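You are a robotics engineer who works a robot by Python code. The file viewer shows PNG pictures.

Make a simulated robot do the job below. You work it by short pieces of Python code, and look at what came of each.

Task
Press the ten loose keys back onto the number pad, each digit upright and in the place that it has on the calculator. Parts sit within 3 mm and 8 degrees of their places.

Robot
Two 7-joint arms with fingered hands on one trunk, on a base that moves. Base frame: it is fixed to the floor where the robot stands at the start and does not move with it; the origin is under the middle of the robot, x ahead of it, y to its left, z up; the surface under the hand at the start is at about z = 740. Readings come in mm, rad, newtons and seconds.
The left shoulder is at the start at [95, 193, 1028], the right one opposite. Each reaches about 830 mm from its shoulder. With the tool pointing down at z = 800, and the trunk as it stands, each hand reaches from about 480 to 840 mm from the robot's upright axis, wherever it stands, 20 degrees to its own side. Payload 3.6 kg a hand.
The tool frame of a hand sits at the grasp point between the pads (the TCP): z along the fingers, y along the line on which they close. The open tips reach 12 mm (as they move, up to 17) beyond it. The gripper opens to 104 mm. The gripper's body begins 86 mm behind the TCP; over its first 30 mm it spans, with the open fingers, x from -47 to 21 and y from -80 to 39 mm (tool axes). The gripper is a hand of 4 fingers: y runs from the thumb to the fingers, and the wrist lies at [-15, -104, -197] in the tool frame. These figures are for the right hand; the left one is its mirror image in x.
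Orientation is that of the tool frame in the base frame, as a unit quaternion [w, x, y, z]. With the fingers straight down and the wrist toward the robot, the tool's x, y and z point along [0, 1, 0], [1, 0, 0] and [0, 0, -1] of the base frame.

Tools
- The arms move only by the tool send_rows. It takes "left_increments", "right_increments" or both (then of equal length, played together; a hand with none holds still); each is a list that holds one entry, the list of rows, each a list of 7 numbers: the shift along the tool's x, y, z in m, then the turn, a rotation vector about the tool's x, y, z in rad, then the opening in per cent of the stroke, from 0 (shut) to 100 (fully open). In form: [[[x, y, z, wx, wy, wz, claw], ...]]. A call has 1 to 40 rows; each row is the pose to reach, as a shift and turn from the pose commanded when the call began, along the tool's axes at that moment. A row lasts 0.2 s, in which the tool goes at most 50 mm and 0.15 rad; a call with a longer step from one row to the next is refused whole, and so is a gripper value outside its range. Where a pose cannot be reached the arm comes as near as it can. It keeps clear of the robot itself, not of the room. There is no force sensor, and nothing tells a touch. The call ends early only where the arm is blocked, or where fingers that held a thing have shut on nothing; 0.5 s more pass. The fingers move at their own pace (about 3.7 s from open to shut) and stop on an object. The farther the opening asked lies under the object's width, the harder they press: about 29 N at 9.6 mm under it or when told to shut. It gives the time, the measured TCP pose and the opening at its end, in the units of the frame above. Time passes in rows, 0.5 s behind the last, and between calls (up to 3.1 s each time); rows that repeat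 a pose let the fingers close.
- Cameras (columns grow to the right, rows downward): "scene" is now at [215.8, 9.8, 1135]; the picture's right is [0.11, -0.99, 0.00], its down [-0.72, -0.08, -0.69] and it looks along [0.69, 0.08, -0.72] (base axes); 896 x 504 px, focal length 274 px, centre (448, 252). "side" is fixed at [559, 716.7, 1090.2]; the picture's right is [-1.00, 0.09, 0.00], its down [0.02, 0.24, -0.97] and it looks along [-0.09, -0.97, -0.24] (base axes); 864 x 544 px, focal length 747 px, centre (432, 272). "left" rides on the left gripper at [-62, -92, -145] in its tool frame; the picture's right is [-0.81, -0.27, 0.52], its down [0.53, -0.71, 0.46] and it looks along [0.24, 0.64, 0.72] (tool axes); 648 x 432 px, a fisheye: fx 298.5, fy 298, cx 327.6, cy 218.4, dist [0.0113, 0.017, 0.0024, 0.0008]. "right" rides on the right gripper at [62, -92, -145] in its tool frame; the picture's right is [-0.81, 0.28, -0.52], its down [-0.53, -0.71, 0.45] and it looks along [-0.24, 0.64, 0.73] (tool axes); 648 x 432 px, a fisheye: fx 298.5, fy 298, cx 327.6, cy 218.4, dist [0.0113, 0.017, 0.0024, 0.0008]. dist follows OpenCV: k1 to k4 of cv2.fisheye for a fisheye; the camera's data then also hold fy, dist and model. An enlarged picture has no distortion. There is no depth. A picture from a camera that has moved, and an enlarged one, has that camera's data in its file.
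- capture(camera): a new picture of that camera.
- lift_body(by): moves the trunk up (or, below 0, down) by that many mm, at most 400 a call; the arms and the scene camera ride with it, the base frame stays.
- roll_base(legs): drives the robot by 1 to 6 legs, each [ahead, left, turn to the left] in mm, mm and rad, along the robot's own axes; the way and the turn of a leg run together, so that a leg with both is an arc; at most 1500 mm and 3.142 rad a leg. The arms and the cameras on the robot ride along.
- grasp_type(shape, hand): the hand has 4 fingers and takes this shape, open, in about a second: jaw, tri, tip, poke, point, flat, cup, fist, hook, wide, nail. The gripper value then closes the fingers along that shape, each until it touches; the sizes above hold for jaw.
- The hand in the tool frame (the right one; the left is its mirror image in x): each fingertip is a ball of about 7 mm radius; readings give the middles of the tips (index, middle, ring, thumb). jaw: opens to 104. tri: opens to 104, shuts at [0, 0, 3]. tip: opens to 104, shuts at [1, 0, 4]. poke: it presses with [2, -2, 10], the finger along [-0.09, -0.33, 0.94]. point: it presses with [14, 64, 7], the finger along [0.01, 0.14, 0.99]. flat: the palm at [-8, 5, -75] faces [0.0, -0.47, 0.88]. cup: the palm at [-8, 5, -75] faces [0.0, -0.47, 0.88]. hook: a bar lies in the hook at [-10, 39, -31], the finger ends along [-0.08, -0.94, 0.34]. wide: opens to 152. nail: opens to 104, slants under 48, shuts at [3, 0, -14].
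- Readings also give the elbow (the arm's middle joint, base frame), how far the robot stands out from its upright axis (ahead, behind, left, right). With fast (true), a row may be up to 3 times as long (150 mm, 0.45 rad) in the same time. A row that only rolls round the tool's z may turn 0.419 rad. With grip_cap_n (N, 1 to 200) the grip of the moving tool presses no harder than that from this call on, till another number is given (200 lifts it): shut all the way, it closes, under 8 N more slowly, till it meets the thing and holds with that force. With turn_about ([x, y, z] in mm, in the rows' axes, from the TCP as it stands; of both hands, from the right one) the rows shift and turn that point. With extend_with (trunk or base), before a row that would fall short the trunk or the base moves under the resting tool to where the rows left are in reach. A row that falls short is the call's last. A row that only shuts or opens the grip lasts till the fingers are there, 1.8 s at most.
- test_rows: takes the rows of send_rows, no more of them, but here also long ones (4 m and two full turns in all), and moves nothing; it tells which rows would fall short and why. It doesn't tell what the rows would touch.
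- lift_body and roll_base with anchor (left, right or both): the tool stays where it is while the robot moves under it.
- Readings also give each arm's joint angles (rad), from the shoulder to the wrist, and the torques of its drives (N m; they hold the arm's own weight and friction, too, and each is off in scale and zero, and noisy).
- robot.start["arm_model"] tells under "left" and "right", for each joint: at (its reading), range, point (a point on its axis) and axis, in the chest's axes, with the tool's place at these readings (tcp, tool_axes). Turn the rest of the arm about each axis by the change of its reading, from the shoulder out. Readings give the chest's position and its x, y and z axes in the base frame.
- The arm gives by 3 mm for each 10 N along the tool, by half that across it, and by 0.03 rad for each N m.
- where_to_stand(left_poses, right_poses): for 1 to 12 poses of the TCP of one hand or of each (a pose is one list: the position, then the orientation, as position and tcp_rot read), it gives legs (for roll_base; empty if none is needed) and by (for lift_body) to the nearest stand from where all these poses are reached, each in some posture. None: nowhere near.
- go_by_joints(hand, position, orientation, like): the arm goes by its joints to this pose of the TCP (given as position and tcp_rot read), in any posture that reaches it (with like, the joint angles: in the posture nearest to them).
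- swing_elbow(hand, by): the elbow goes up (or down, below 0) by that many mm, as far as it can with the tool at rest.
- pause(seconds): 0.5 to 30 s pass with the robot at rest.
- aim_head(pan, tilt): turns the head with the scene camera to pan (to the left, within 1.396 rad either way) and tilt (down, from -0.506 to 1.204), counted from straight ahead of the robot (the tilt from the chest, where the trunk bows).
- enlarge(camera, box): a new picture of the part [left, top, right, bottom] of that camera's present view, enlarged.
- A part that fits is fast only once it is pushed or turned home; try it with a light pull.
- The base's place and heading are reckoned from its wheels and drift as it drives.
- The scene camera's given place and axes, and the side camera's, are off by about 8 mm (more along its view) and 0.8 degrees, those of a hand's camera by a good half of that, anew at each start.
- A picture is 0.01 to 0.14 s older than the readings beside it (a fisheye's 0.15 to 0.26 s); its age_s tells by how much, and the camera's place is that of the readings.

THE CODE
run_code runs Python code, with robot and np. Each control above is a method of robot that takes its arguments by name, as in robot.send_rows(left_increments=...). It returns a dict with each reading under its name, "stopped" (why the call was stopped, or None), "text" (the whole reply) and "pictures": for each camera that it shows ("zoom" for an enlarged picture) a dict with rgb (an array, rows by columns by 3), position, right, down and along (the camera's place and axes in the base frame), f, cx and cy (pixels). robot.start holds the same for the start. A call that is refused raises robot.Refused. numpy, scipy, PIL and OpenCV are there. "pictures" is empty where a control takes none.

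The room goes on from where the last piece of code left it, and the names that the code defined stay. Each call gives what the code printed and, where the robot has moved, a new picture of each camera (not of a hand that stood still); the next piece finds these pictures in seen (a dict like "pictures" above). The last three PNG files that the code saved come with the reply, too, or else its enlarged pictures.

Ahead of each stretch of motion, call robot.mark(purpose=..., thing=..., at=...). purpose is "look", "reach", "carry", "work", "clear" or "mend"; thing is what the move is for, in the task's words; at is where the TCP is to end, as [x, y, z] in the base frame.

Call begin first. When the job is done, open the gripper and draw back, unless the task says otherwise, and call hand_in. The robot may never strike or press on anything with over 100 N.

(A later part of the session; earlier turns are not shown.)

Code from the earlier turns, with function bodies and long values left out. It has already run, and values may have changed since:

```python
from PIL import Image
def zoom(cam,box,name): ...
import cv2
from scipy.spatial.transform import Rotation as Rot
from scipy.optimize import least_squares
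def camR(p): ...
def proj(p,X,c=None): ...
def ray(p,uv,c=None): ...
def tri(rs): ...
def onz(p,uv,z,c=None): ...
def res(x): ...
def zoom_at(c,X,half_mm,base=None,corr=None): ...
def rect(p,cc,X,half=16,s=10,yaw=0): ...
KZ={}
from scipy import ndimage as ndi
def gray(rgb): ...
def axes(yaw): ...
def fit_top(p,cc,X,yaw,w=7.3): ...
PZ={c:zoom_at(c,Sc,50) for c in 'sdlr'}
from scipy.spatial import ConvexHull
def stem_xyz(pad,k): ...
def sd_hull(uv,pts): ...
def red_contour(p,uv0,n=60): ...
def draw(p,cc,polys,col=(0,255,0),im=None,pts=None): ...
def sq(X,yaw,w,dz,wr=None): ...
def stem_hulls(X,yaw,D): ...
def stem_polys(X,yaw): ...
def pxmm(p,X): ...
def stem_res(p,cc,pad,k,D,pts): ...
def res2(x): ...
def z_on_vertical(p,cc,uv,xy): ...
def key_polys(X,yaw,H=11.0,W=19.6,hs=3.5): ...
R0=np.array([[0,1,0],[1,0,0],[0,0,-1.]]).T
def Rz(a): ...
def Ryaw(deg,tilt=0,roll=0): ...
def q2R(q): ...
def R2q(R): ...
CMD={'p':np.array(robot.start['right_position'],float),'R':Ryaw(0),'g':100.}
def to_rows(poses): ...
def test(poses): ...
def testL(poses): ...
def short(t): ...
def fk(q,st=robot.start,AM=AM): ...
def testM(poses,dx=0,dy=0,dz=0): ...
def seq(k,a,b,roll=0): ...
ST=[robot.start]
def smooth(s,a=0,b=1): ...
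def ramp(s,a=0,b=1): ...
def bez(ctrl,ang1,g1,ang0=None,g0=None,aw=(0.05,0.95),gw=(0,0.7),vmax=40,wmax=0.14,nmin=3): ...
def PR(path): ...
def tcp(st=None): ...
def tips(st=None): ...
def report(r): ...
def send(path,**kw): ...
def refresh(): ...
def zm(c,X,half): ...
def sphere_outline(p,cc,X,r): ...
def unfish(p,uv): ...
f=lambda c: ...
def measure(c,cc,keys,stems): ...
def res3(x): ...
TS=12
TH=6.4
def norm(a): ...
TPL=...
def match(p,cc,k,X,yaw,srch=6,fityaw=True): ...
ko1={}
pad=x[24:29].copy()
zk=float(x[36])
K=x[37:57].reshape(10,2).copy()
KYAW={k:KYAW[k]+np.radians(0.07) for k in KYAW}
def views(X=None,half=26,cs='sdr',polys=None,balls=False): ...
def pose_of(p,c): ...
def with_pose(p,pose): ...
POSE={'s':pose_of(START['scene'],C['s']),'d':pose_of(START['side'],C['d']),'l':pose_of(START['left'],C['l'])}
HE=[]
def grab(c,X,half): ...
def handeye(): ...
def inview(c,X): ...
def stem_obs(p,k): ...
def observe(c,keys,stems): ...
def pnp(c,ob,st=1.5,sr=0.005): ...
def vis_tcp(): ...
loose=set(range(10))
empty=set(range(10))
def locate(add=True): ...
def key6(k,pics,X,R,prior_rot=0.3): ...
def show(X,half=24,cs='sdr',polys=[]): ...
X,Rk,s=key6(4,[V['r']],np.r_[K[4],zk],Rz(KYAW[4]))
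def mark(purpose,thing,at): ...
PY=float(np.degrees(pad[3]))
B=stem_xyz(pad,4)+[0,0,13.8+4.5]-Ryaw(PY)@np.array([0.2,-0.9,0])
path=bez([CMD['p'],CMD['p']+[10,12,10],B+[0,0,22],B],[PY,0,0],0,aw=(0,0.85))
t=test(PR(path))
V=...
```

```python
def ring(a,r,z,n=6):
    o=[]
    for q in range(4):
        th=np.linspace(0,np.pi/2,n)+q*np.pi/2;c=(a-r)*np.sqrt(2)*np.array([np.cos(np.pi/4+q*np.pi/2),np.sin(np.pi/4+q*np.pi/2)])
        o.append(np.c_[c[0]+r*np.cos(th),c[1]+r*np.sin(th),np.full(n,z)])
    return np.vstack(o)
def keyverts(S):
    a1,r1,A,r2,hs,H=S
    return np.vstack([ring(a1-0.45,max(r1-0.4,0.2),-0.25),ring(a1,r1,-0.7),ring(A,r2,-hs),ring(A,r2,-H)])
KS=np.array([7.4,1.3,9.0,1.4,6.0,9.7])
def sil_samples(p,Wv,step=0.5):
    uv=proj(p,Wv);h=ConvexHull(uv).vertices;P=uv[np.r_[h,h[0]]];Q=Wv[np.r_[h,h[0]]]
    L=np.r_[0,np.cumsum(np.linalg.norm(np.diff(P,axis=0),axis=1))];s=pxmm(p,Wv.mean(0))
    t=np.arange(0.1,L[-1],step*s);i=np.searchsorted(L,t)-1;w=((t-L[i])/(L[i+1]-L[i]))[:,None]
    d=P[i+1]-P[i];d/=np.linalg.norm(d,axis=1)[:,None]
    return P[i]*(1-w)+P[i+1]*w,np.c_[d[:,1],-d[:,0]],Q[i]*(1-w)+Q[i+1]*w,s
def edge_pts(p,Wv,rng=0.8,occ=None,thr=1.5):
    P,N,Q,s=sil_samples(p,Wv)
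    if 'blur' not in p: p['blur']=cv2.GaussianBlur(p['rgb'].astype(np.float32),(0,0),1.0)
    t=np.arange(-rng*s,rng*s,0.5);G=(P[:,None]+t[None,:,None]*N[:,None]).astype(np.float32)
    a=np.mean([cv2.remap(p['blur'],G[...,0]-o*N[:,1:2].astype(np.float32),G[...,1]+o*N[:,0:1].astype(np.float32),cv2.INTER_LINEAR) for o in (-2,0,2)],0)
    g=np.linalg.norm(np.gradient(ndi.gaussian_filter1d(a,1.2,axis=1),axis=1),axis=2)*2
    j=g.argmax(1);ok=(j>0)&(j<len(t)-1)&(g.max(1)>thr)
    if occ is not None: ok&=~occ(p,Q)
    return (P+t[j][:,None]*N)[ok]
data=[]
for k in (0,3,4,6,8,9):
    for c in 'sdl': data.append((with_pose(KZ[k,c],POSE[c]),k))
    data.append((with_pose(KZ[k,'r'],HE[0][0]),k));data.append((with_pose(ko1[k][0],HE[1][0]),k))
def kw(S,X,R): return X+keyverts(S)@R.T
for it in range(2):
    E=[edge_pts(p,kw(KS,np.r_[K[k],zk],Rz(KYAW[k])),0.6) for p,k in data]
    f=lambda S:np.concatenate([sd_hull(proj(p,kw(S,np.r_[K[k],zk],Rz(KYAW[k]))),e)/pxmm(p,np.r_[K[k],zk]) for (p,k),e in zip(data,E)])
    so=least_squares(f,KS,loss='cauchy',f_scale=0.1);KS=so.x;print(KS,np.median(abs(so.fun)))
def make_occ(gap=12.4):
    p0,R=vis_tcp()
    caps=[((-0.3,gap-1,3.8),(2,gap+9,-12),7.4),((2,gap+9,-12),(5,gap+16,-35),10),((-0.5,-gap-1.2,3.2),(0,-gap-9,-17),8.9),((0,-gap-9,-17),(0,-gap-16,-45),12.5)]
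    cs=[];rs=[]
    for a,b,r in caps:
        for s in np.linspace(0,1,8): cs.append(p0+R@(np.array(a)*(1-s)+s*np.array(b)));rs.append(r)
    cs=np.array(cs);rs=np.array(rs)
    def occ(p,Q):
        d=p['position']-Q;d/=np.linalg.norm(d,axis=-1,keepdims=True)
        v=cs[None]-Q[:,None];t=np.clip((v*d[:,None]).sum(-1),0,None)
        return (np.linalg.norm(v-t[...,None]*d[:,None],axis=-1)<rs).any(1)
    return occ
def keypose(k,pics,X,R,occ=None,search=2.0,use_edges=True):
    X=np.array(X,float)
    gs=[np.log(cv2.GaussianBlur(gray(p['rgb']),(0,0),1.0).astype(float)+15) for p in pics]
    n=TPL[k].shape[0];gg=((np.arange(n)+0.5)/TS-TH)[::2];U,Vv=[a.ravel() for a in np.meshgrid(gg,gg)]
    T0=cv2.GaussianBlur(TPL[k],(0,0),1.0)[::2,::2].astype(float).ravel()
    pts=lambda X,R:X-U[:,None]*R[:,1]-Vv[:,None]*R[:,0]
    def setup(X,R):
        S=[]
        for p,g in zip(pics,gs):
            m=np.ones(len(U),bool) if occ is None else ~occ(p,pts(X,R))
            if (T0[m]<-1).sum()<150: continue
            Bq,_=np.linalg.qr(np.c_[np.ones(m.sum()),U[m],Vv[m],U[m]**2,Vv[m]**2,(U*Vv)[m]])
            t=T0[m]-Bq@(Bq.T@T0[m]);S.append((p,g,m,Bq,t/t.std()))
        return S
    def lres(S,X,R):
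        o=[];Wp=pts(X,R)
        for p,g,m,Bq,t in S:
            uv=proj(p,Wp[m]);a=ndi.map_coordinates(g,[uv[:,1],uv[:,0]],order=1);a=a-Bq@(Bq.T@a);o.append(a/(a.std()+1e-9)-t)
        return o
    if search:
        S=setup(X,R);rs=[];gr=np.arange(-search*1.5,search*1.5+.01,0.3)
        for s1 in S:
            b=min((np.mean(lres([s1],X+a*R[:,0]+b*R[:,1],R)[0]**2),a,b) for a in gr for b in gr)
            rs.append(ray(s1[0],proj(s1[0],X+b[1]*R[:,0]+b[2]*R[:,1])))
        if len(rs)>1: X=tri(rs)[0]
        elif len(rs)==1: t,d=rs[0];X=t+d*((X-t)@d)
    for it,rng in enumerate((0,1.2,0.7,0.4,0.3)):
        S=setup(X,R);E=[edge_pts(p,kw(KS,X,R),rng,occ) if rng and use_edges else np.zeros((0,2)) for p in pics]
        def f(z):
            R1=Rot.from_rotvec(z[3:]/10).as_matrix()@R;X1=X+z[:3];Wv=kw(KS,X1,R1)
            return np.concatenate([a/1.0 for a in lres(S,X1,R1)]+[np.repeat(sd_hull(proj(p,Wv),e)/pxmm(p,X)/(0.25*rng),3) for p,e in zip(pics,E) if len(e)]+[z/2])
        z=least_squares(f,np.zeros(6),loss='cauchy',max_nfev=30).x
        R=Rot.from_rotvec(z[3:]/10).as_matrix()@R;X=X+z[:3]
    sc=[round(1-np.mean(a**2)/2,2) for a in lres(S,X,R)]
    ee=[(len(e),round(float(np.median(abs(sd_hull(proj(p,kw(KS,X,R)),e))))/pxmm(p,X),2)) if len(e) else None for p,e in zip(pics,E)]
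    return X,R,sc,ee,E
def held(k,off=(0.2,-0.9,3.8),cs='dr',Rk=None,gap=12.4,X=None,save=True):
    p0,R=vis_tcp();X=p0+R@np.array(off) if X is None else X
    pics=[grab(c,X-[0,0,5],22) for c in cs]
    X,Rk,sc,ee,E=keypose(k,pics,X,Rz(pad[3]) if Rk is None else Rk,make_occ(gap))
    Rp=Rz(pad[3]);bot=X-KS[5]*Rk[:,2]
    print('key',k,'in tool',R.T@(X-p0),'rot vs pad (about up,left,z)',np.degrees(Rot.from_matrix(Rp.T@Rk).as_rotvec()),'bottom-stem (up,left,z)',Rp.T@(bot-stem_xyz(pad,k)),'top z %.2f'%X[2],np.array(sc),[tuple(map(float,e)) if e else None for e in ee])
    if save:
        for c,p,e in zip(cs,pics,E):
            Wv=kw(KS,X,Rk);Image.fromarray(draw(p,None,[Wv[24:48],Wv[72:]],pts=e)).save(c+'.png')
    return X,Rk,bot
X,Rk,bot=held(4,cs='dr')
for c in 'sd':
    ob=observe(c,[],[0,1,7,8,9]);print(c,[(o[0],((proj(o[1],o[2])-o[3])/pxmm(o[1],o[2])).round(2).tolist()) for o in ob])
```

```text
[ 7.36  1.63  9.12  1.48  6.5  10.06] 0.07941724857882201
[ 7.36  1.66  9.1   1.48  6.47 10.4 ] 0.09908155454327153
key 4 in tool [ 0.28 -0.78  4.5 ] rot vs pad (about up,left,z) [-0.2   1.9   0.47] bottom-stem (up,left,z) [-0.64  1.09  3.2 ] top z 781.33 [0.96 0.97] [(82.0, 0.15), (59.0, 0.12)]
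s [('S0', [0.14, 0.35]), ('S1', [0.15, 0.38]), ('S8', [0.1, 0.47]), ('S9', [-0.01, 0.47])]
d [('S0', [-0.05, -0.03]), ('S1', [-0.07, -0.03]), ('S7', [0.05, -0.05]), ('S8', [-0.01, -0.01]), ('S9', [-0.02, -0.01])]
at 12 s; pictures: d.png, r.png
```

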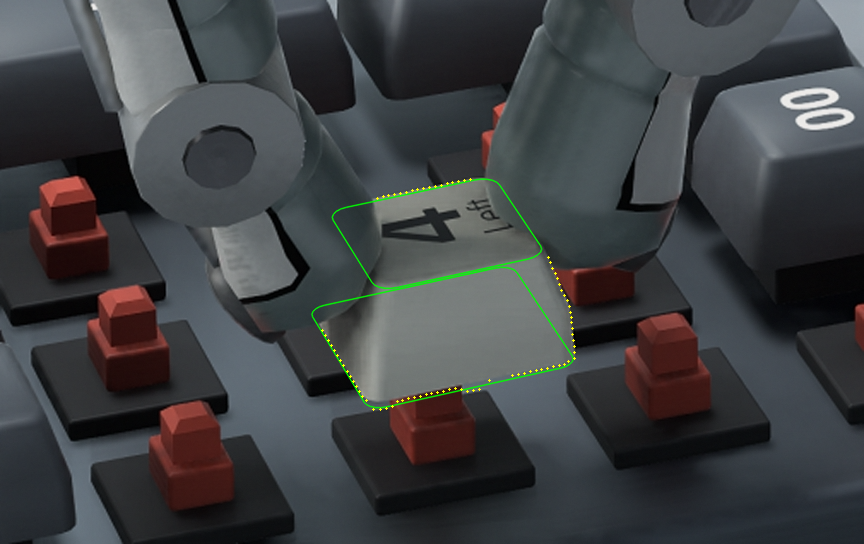

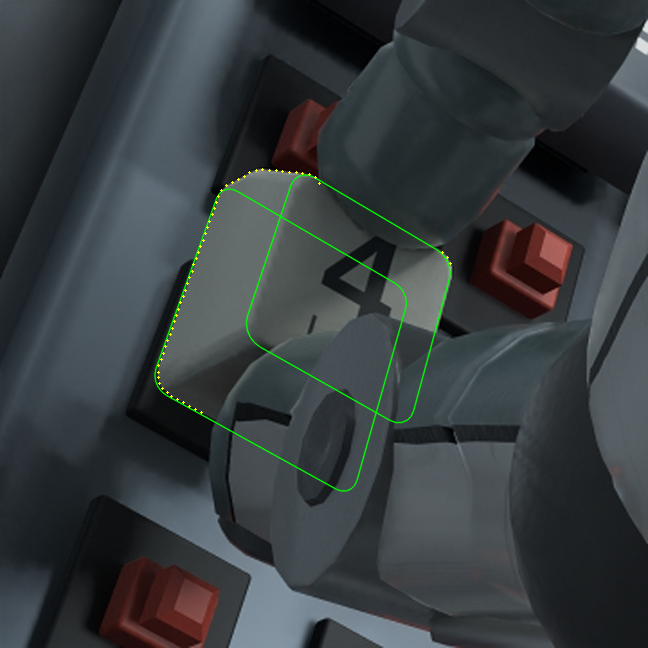

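```python
pics=[grab(c,X-[0,0,5],22) for c in 'dr']
for H in (9.7,9.85,10.0,10.15):
    KS[5]=H;o=keypose(4,pics,X,Rk,make_occ(),search=0);print(H,o[0],np.degrees(Rot.from_matrix(Rz(pad[3]).T@o[1]).as_rotvec()),o[2],o[3])
KS[5]=10.0;FLOOR=zk-10.0
X,Rk,bot=held(4,save=False)
def ang_of(R):
    e=Rot.from_matrix(R0.T@R).as_euler('ZXY',degrees=True);a=np.array([-e[0],e[1],e[2]])
    a[0]+=360*np.round((CMD['ang'][0]-a[0])/360);return a
def aim(k,Rk,bot,h,rot=True):
    dR=Rz(pad[3])@Rk.T if rot else np.eye(3);p0,_=vis_tcp()
    return CMD['p']+(stem_xyz(pad,k)+[0,0,h]+dR@(p0-bot)-p0),ang_of(dR@CMD['R'])
def line(p,a,g,n,p0=None,a0=None):
    p0=CMD['p'] if p0 is None else p0;a0=CMD['ang'] if a0 is None else a0
    return [(p0+(np.asarray(p)-p0)*s,a0+(np.asarray(a)-a0)*s,g) for s in np.arange(1,n+1)/n]
p,a=aim(4,Rk,bot,0.4);print(p-CMD['p'],a)
r=send(line(p,a,0,2));locate();X,Rk,bot=held(4)
```

```text
9.7 [559.58 123.53 781.34] [-0.18  1.25  0.51] [np.float64(0.97), np.float64(0.96)] [(85, np.float64(0.16)), (58, np.float64(0.07))]
9.85 [559.58 123.51 781.33] [-0.22  1.12  0.8 ] [np.float64(0.97), np.float64(0.97)] [(85, np.float64(0.03)), (58, np.float64(0.04))]
10.0 [559.61 123.47 781.34] [0.09 1.46 0.74] [np.float64(0.96), np.float64(0.97)] [(86, np.float64(0.04)), (58, np.float64(0.03))]
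10.15 [559.62 123.46 781.35] [0.08 1.9  0.64] [np.float64(0.95), np.float64(0.98)] [(85, np.float64(0.11)), (59, np.float64(0.06))]
key 4 in tool [ 0.28 -0.78  4.49] rot vs pad (about up,left,z) [0.11 1.49 0.77] bottom-stem (up,left,z) [-0.56  1.15  3.59] top z 781.33 [0.96 0.97] [(86.0, 0.04), (58.0, 0.03)]
[ 0.49 -1.04 -3.17] [15.55 -1.49 -0.1 ]
t 12.7 stopped None pos [561.8 122.  782.4] err [ 0.17  0.51 -0.48] roterr deg [-0.25 -0.16 -0.03] gap 7.7
  tips [[1.0, 11.4, 4.1], [-7.5, -2.1, -57.0], [-25.5, -4.9, -64.2], [0.0, -13.5, 3.1]] 
  q [2.265, 0.11, -1.796, 1.614, -2.21, 1.187, -1.709] tau [14.76, 0.09, 8.2, -0.06, -0.61, -0.39, 0.19] chest [77.9, -0.2, 1038.6]
pnp r 7 shift [-1.36 -1.33  0.37] [-0.28  0.06 -0.09] K0:0.00 K2:0.01 K9:0.02 S0:0.05 S1:0.03 S2:0.10 S8:0.03
vis tcp [561.5  122.6  782.39] minus cmd [-0.14  1.11 -0.49] [-0.22  0.16 -0.12]
key 4 in tool [ 0.22 -0.65  4.57] rot vs pad (about up,left,z) [ 0.17 -0.2  -0.13] bottom-stem (up,left,z) [0.75 0.   0.05] top z 777.80 [0.97 0.98] [(86.0, 0.08), (58.0, 0.03)]
at 13 s; pictures: scene, right, side, d.png, r.png
```

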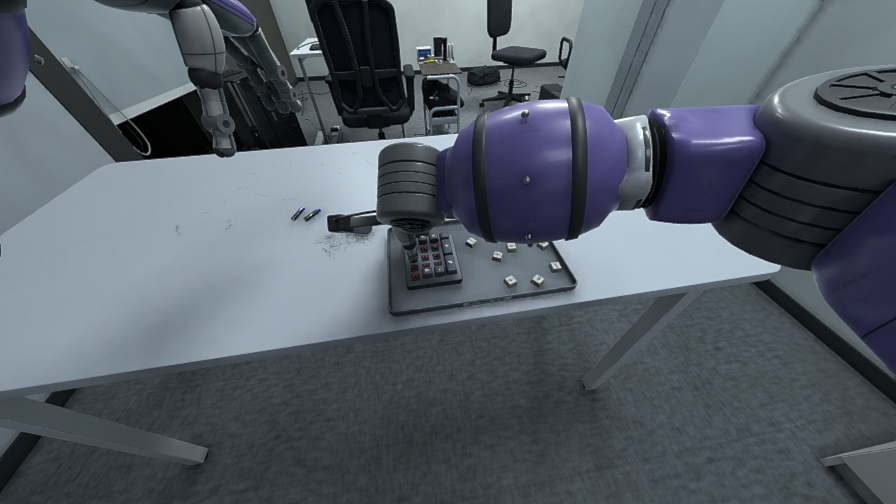

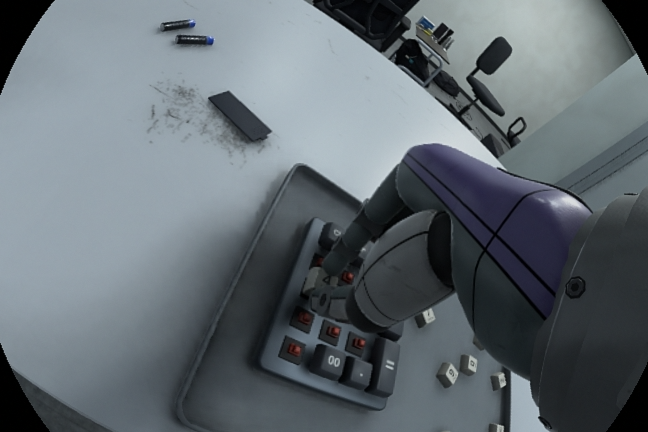

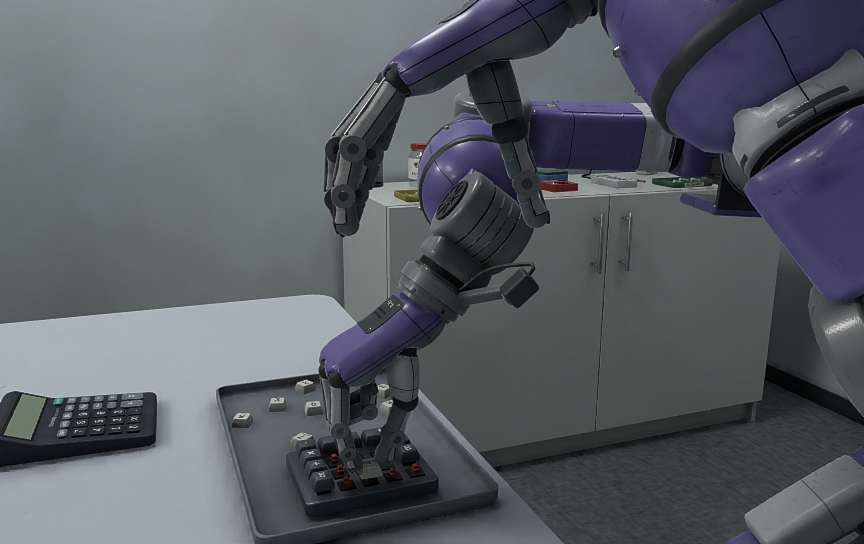

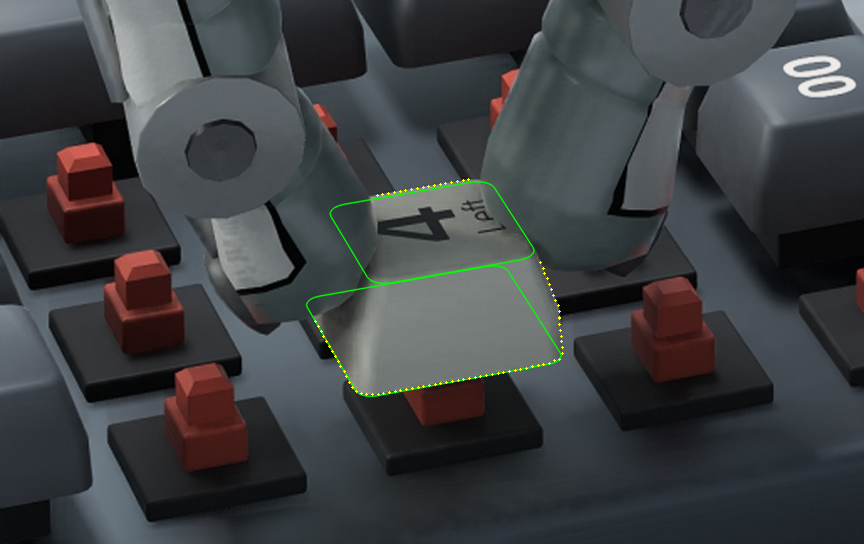

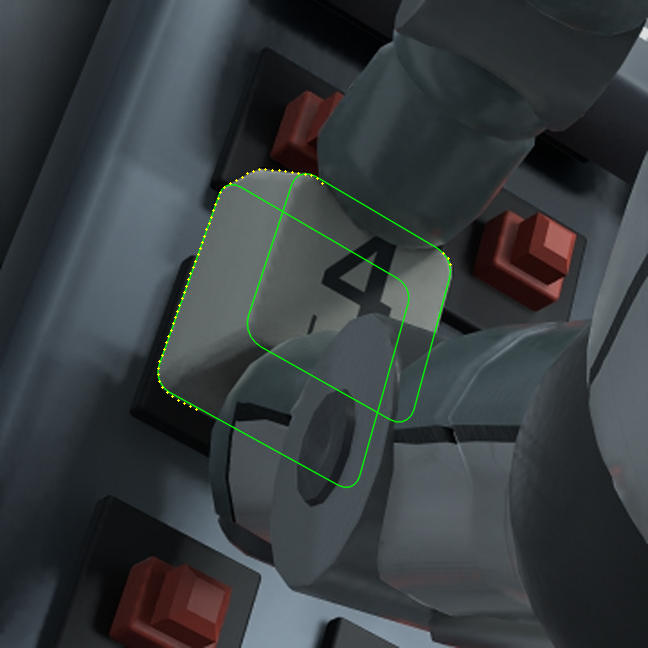

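```python
KS[5]=9.92
mark('work','key 4',stem_xyz(pad,4)+[0,0,10])
p,a=aim(4,Rk,bot,-0.3,rot=False)
r=send([(p,a,0),(p-[0,0,1.3],a,0),(p-[0,0,2.6],a,0)]);locate();X,Rk,bot=held(4)
```

```text
t 13.5 stopped None pos [559.6 123.2 779.5] err [-1.31  1.92 -0.43] roterr deg [-0.16 -0.23 -0.03] gap 7.6
  tips [[1.0, 11.4, 4.1], [-7.5, -2.1, -57.0], [-25.5, -4.9, -64.2], [0.0, -13.5, 3.1]] 
  q [2.262, 0.11, -1.798, 1.618, -2.217, 1.187, -1.702] tau [14.81, -0.5, 8.25, -0.22, -0.52, -0.28, 0.16] chest [78.0, -0.2, 1038.6]
pnp r 7 shift [-1.15 -0.46 -0.52] [-0.01  0.22 -0.09] K0:0.01 K2:0.01 K9:0.02 S0:0.03 S1:0.03 S2:0.07 S8:0.01
vis tcp [560.57 121.93 780.28] minus cmd [-0.34  0.65  0.35] [-0.18 -0.14 -0.04]
key 4 in tool [ 0.28 -0.75  5.28] rot vs pad (about up,left,z) [-1.31 -0.9   0.07] bottom-stem (up,left,z) [-0.26 -0.59 -2.68] top z 774.98 [0.96 0.7 ] [(87.0, 0.03), (58.0, 0.06)]
at 14 s; pictures: scene, side, d.png, r.png
```

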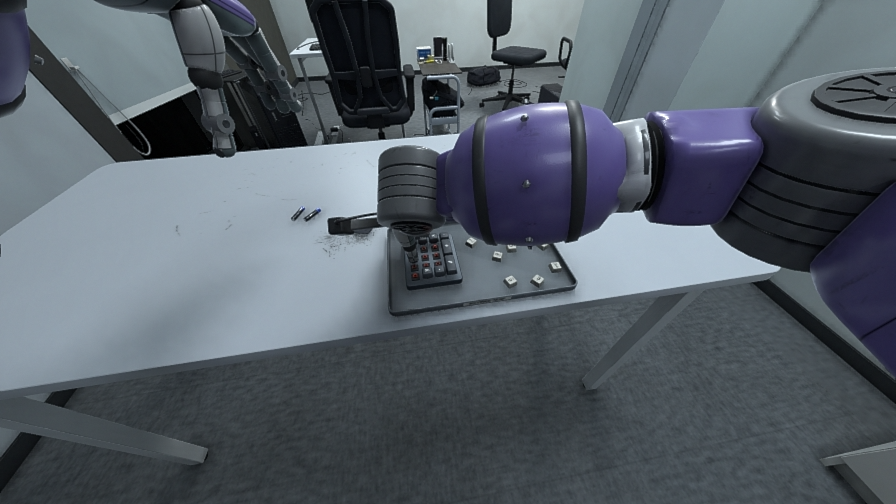

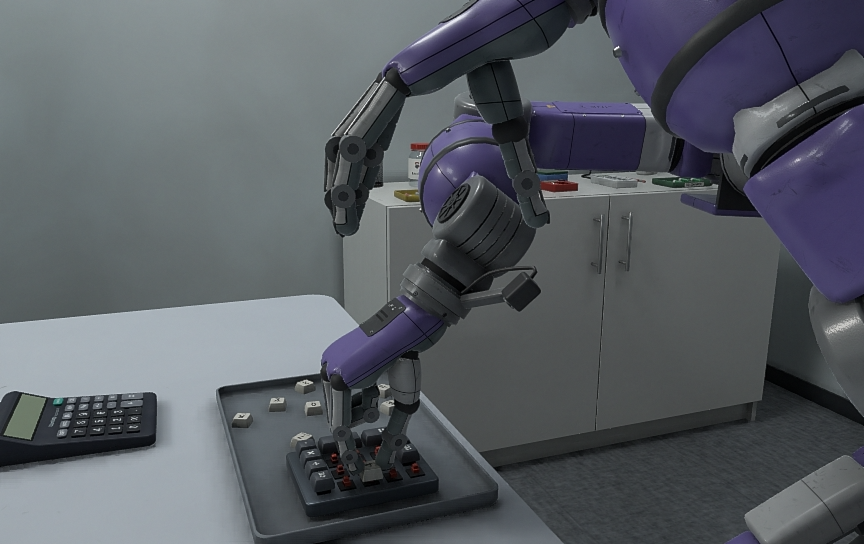

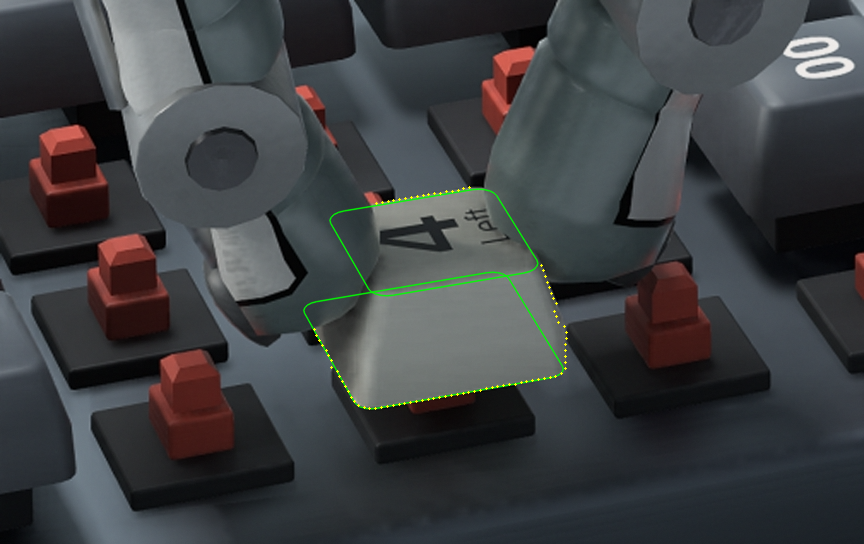

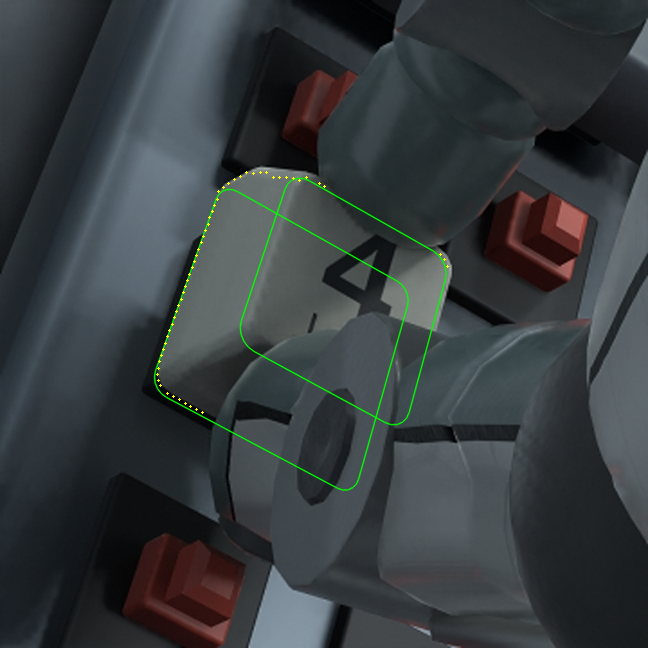

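```python
print(ST[-1]['text'][-400:])
HE.pop();locate();X,Rk,bot=held(4)
for c in ('right','side','right','side'): print(c,robot.capture(camera=c)['pictures'][c]['age_s'])
```

```text
-0.22, -0.52, -0.28, 0.16]
right_elbow: [408.2, -198.2, 1036.2]
right joints allow a turn about the tool's z of: [1.396, -0.873]
trunk travel left (down, up): [-255.0, 281.0]
robot x, y, heading: [-0.8, 3.5, 0.003]
stands out: [604.0, 291.0, 505.0, 260.0]
chest position: [78.0, -0.2, 1038.6]
chest axes: [[0.8035, 0.0, -0.5953], [0.0, 1.0, 0.0], [0.5953, 0.0, 0.8035]]
head pan, tilt: [0.112, 0.806]
pnp r 7 shift [-1.17 -0.44 -0.51] [-0.01  0.22 -0.09] K0:0.01 K2:0.01 K9:0.02 S0:0.04 S1:0.04 S2:0.11 S8:0.02
vis tcp [560.56 121.92 780.27] minus cmd [-0.35  0.65  0.34] [-0.18 -0.15 -0.04]
key 4 in tool [ 0.28 -0.74  5.27] rot vs pad (about up,left,z) [-1.32 -0.88  0.1 ] bottom-stem (up,left,z) [-0.26 -0.59 -2.68] top z 774.98 [0.96 0.7 ] [(87.0, 0.03), (57.0, 0.07)]
right 0.16
side 0.061
right 0.16
side 0.061
at 14 s; pictures: d.png, r.png
```

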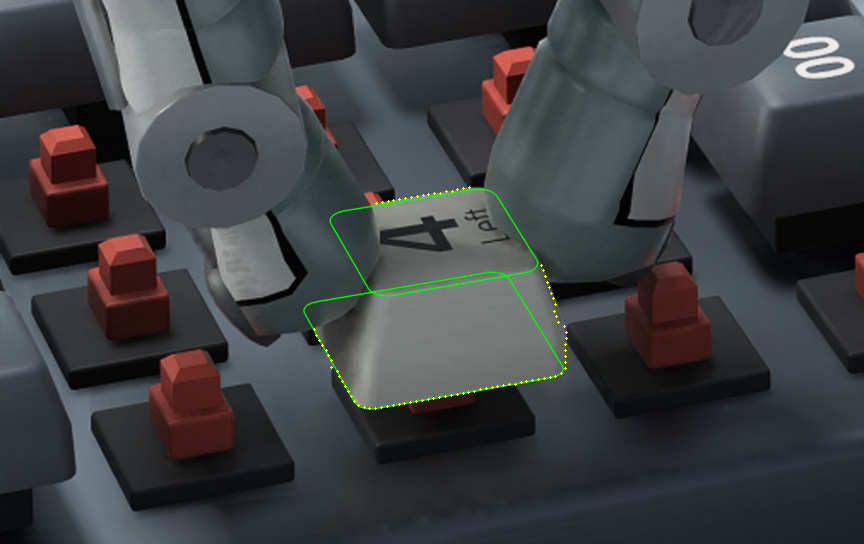

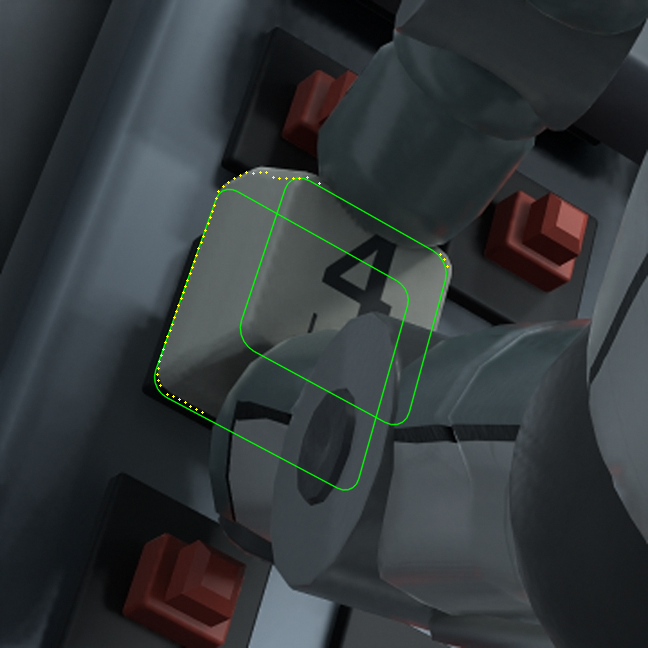

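```python
FIX={'CE':(2,-1),'div':(2,0),'mul':(2,1),'plus':(0.5,2),'eq':(-1.5,2),'00':(-2,0)}
PP={c:with_pose(PZ[c],POSE[c] if c!='r' else HE[0][0]) for c in 'sdlr'}
for n,ij in FIX.items():
    out=[]
    for dz in np.arange(5,7.01,0.1):
        a=[norm(gray(rect(PP[c],None,stem_xyz(pad,ij)+[0,0,dz],5.5,TS,pad[3]))) for c in 'sdlr']
        out.append((np.mean(np.mean(a,0)**2),dz))
    print(n,max(out))
```

```text
CE (np.float32(0.8852506), np.float64(6.299999999999995))
div (np.float32(0.9468425), np.float64(6.299999999999995))
mul (np.float32(0.7700879), np.float64(6.299999999999995))
plus (np.float32(0.5288755), np.float64(6.199999999999996))
eq (np.float32(0.9399457), np.float64(6.099999999999996))
00 (np.float32(0.95534813), np.float64(6.199999999999996))
at 14 s; pictures: none, as the robot has not moved
```

```python
SEAT=6.25
for n,ij in FIX.items():
    TPL[n]=norm(np.mean([norm(gray(rect(PP[c],None,stem_xyz(pad,ij)+[0,0,SEAT],TH,TS,pad[3]))) for c in 'slr'],0))
def ease(p,a,g,fr=(0.55,0.95,1.0),p0=None,a0=None):
    p0=CMD['p'] if p0 is None else p0;a0=CMD['ang'] if a0 is None else a0
    return [(p0+(np.asarray(p)-p0)*s,a0+(np.asarray(a)-a0)*s,g) for s in fr]
seated=set()
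def observe(c,keys,stems,fixed=True):
    ob=[]
    L=[(k,np.r_[K[k],zk],KYAW[k],'K%d'%k) for k in keys]
    if fixed: L+=[(n,stem_xyz(pad,ij)+[0,0,SEAT],pad[3],n) for n,ij in FIX.items()]
    for k,X,yw,nm in L:
        if not inview(c,X): continue
        p=grab(c,X,22);Y,y,s=match(p,None,k,X,yw,fityaw=k in range(10))
        if s>0.92: ob.append((nm,p,X,proj(p,Y)))
    for k in stems:
        X=stem_xyz(pad,k)
        if not inview(c,X): continue
        p=grab(c,X-[0,0,3],20);o=stem_obs(p,k)
        if o: ob.append(('S%d'%k,p,o[0],o[1]))
    return ob
r=send(ease(CMD['p']+Rz(pad[3])@[0.15,0.2,-3.5],CMD['ang'],0));locate(add=False);X,Rk,bot=held(4)
```

```text
t 14.2 stopped None pos [561.1 123.6 776.9] err [0.1  2.09 0.47] roterr deg [-0.16 -0.23 -0.12] gap 7.7
  tips [[1.8, 11.3, 3.8], [-7.5, -2.1, -57.0], [-25.5, -4.9, -64.2], [-1.5, -13.0, 2.4]] 
  q [2.257, 0.108, -1.801, 1.616, -2.224, 1.183, -1.7] tau [14.21, -0.59, 7.92, -0.23, -0.28, -0.32, 0.09] chest [77.8, -0.3, 1038.6]
pnp r 8 shift [-0.79 -1.38 -1.19] [ 0.01  0.18 -0.08] K0:0.01 K2:0.04 K9:0.06 eq:0.08 00:0.07 S0:0.04 S1:0.09 S8:0.06
vis tcp [560.82 122.7  777.83] minus cmd [-0.17  1.19  1.41] [-0.15 -0.13 -0.02]
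key 4 in tool [ 0.02 -0.99  4.89] rot vs pad (about up,left,z) [-0.04 -1.47  4.58] bottom-stem (up,left,z) [ 0.04  0.06 -4.75] top z 772.92 [0.94 0.95] [(82.0, 0.03), (60.0, 0.03)]
at 14 s; pictures: scene, side, d.png, r.png
```

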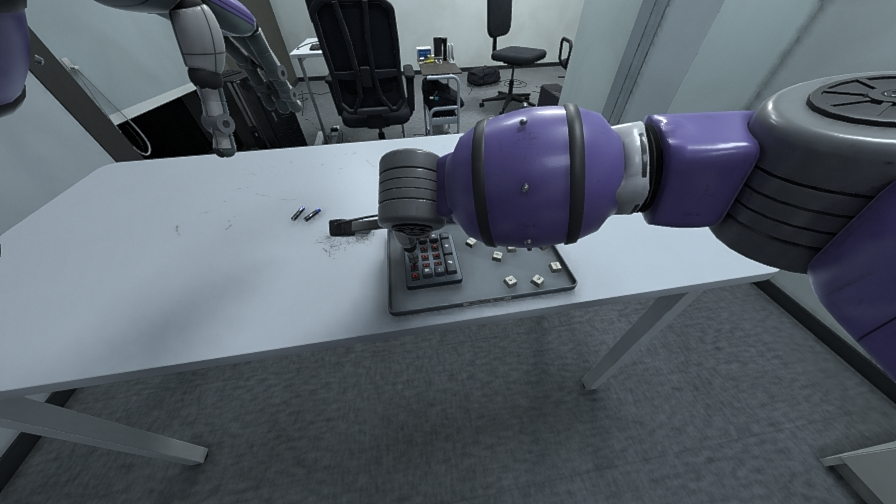

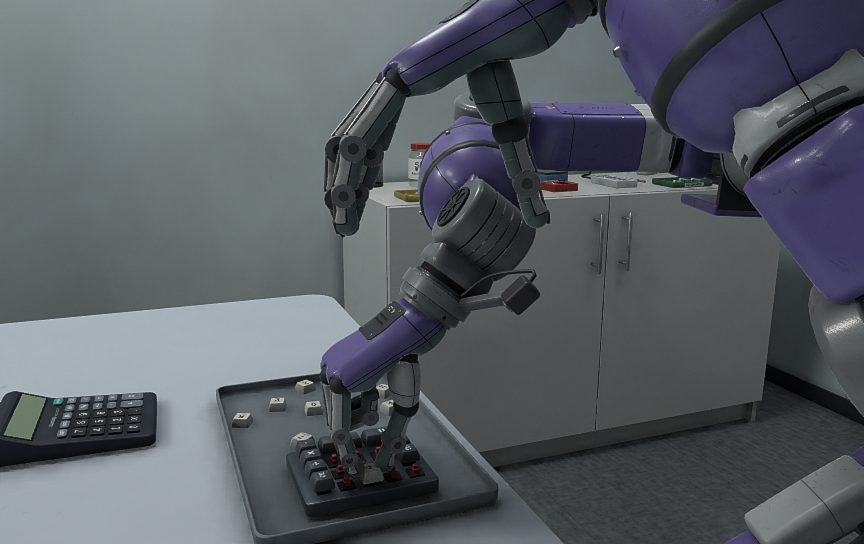

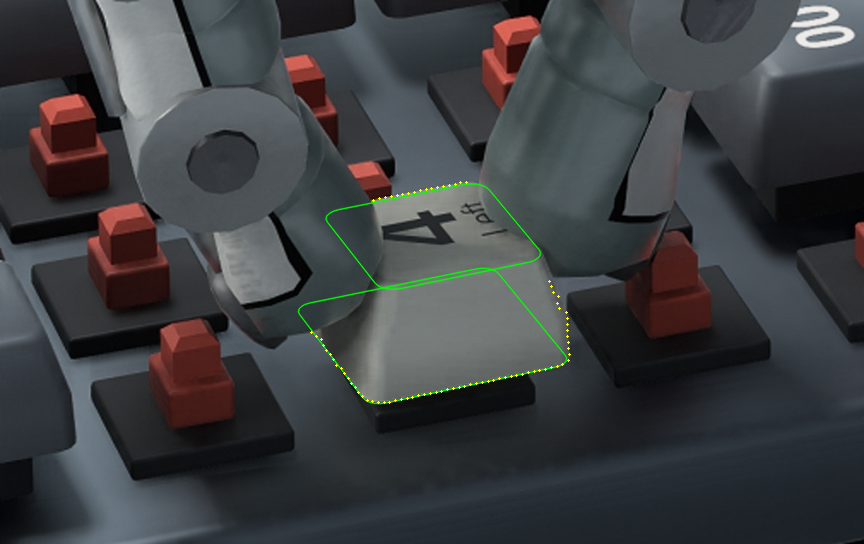

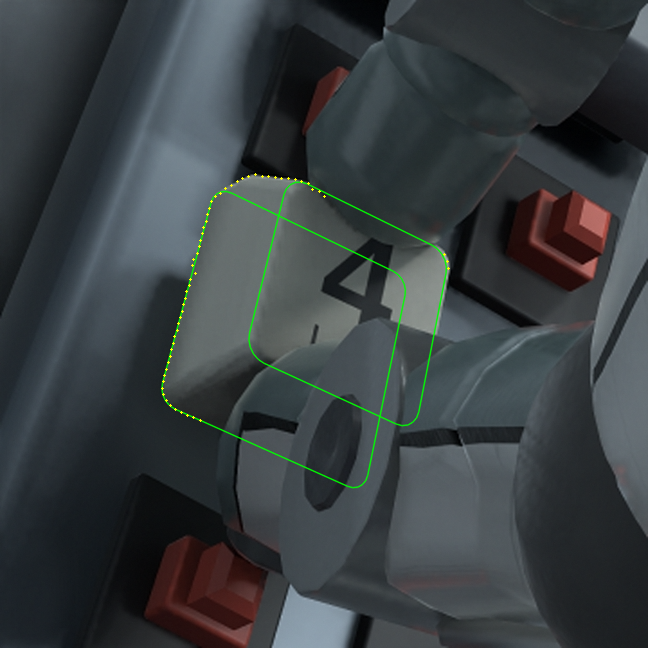

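```python
mark('clear','key 4',CMD['p']+[0,0,14])
p1=CMD['p']+[0,0,2.0];a1=CMD['ang']+[-4,1,0]
path=ease(p1,a1,0,(0.6,1))+[(p1,a1,24)]*2+[(p1+[0,0,1.5],a1,24)]+ease(p1+[0,0,13],[PY,0,0],24,(0.4,0.85,1),p0=p1,a0=a1)
r=send(path);empty.discard(4);locate(add=False)
X,Rk,bot=held(4,X=stem_xyz(pad,4)+[0,0,7.5],gap=19)
```

```text
t 17.0 stopped None pos [560.6 122.3 791.2] err [-0.4   0.79 -0.23] roterr deg [0.   0.   0.04] gap 24.1
  tips [[0.4, 19.6, 3.4], [-8.8, -3.7, -47.4], [-24.7, -7.4, -55.1], [0.5, -20.6, 3.1]] 
  q [2.279, 0.113, -1.773, 1.6, -2.15, 1.187, -1.765] tau [15.81, 0.4, 8.16, -0.11, -0.49, -0.41, 0.05] chest [77.9, -0.2, 1038.6]
pnp r 9 shift [-1.74 -1.12  0.35] [-0.22  0.11  0.08] K0:0.02 K2:0.03 K9:0.04 eq:0.08 00:0.07 S0:0.08 S1:0.04 S7:0.01 S8:0.05
vis tcp [560.67 122.84 790.73] minus cmd [-0.33  1.32 -0.7 ] [-0.11  0.07 -0.22]
key 4 in tool [-0.24 -0.62 15.54] rot vs pad (about up,left,z) [ 0.35  0.1  -0.14] bottom-stem (up,left,z) [-0.12  0.03 -2.48] top z 775.19 [0.97 0.98] [(132.0, 0.04), (96.0, 0.02)]
at 17 s; pictures: scene, right, side, d.png, r.png
```

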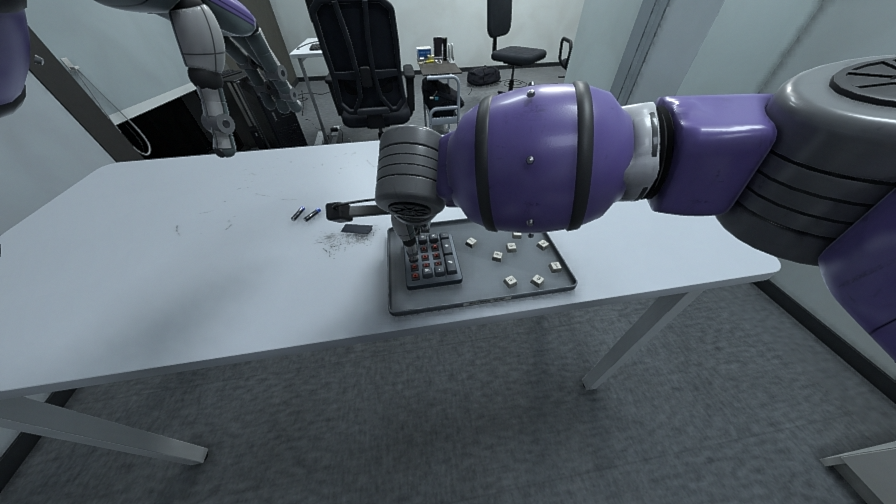

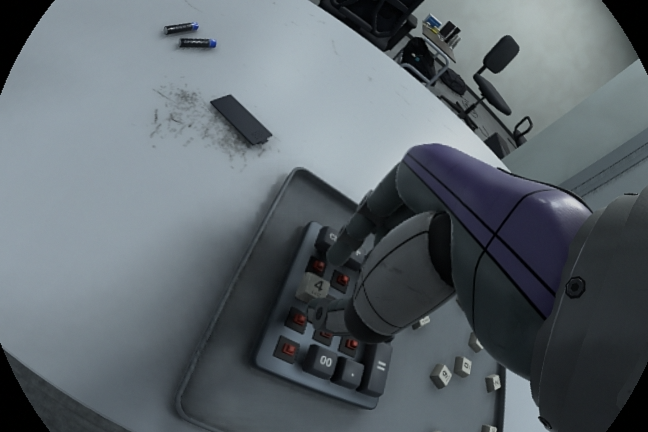

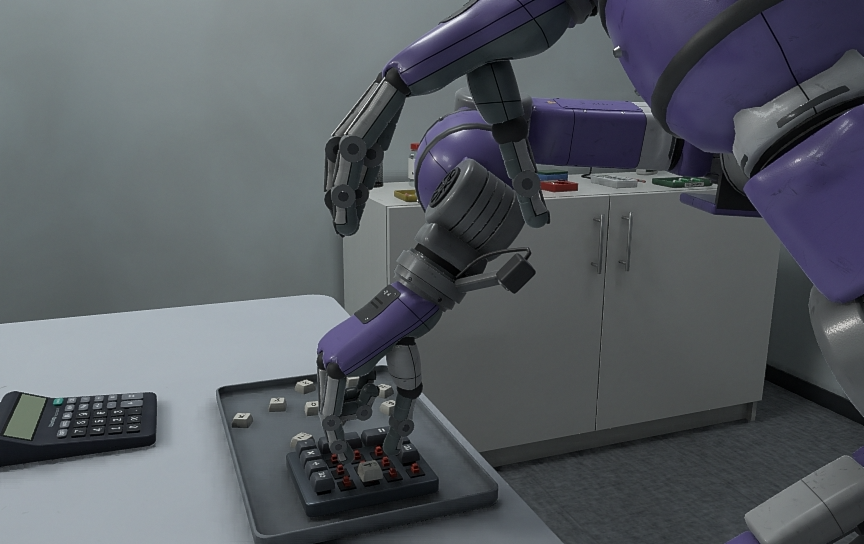

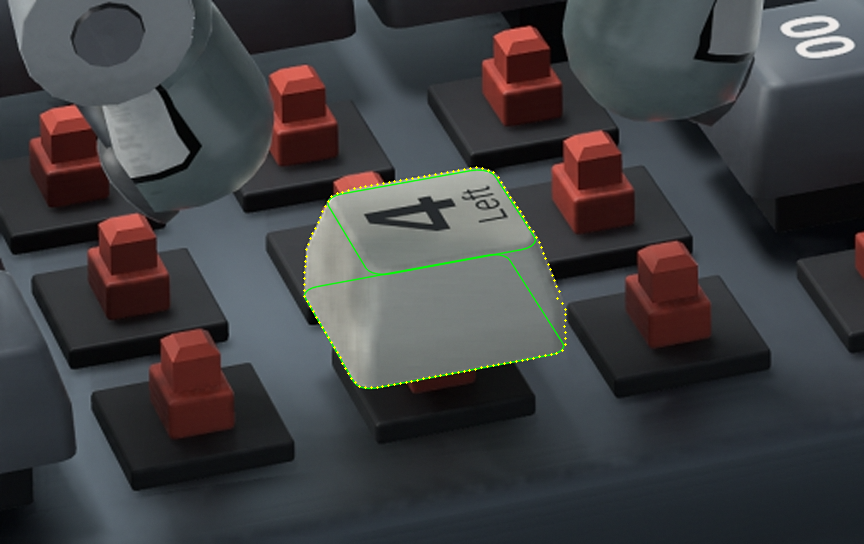

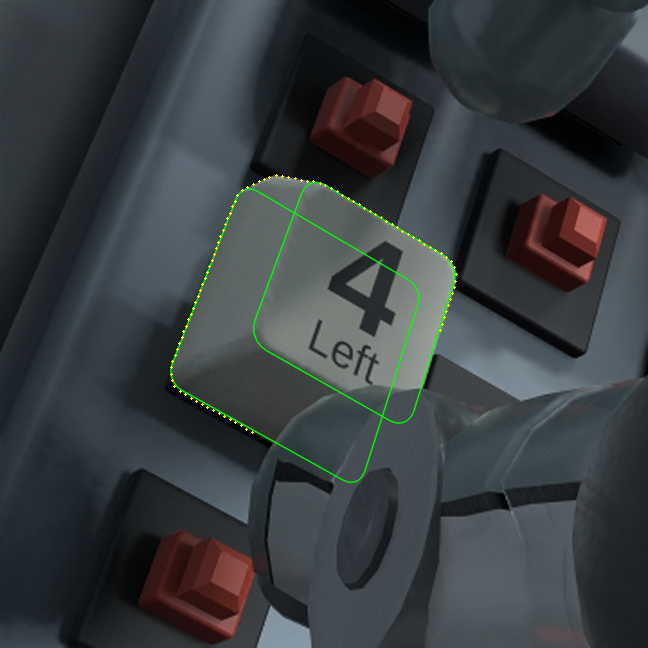

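```python
mark('work','key 4',stem_xyz(pad,4)+[0,0,10])
r=send([(CMD['p'],CMD['ang'],0)],grip_cap_n=8);locate(add=False)
V=show(stem_xyz(pad,4)+[0,0,12],22)
```

```text
t 18.3 stopped None pos [560.7 122.2 791.1] err [-0.3   0.69 -0.33] roterr deg [0.   0.   0.04] gap 0.2
  tips [[1.7, 3.3, 4.1], [-9.0, -4.2, -47.9], [-24.7, -7.1, -56.0], [-0.1, -7.8, 3.6]] 
  q [2.279, 0.113, -1.773, 1.6, -2.15, 1.187, -1.765] tau [15.43, -0.11, 8.29, 0.22, -0.52, -0.34, 0.13] chest [77.9, -0.2, 1038.6]
pnp r 8 shift [-0.77 -1.1  -0.35] [-0.06 -0.02 -0.1 ] K0:0.00 K2:0.03 K7:0.05 K9:0.03 eq:0.07 00:0.06 S0:0.07 S1:0.02
vis tcp [560.85 122.71 791.74] minus cmd [-0.15  1.2   0.31] [-0.09  0.06  0.05]
at 19 s; pictures: scene, right, side, s.png, d.png, r.png
```

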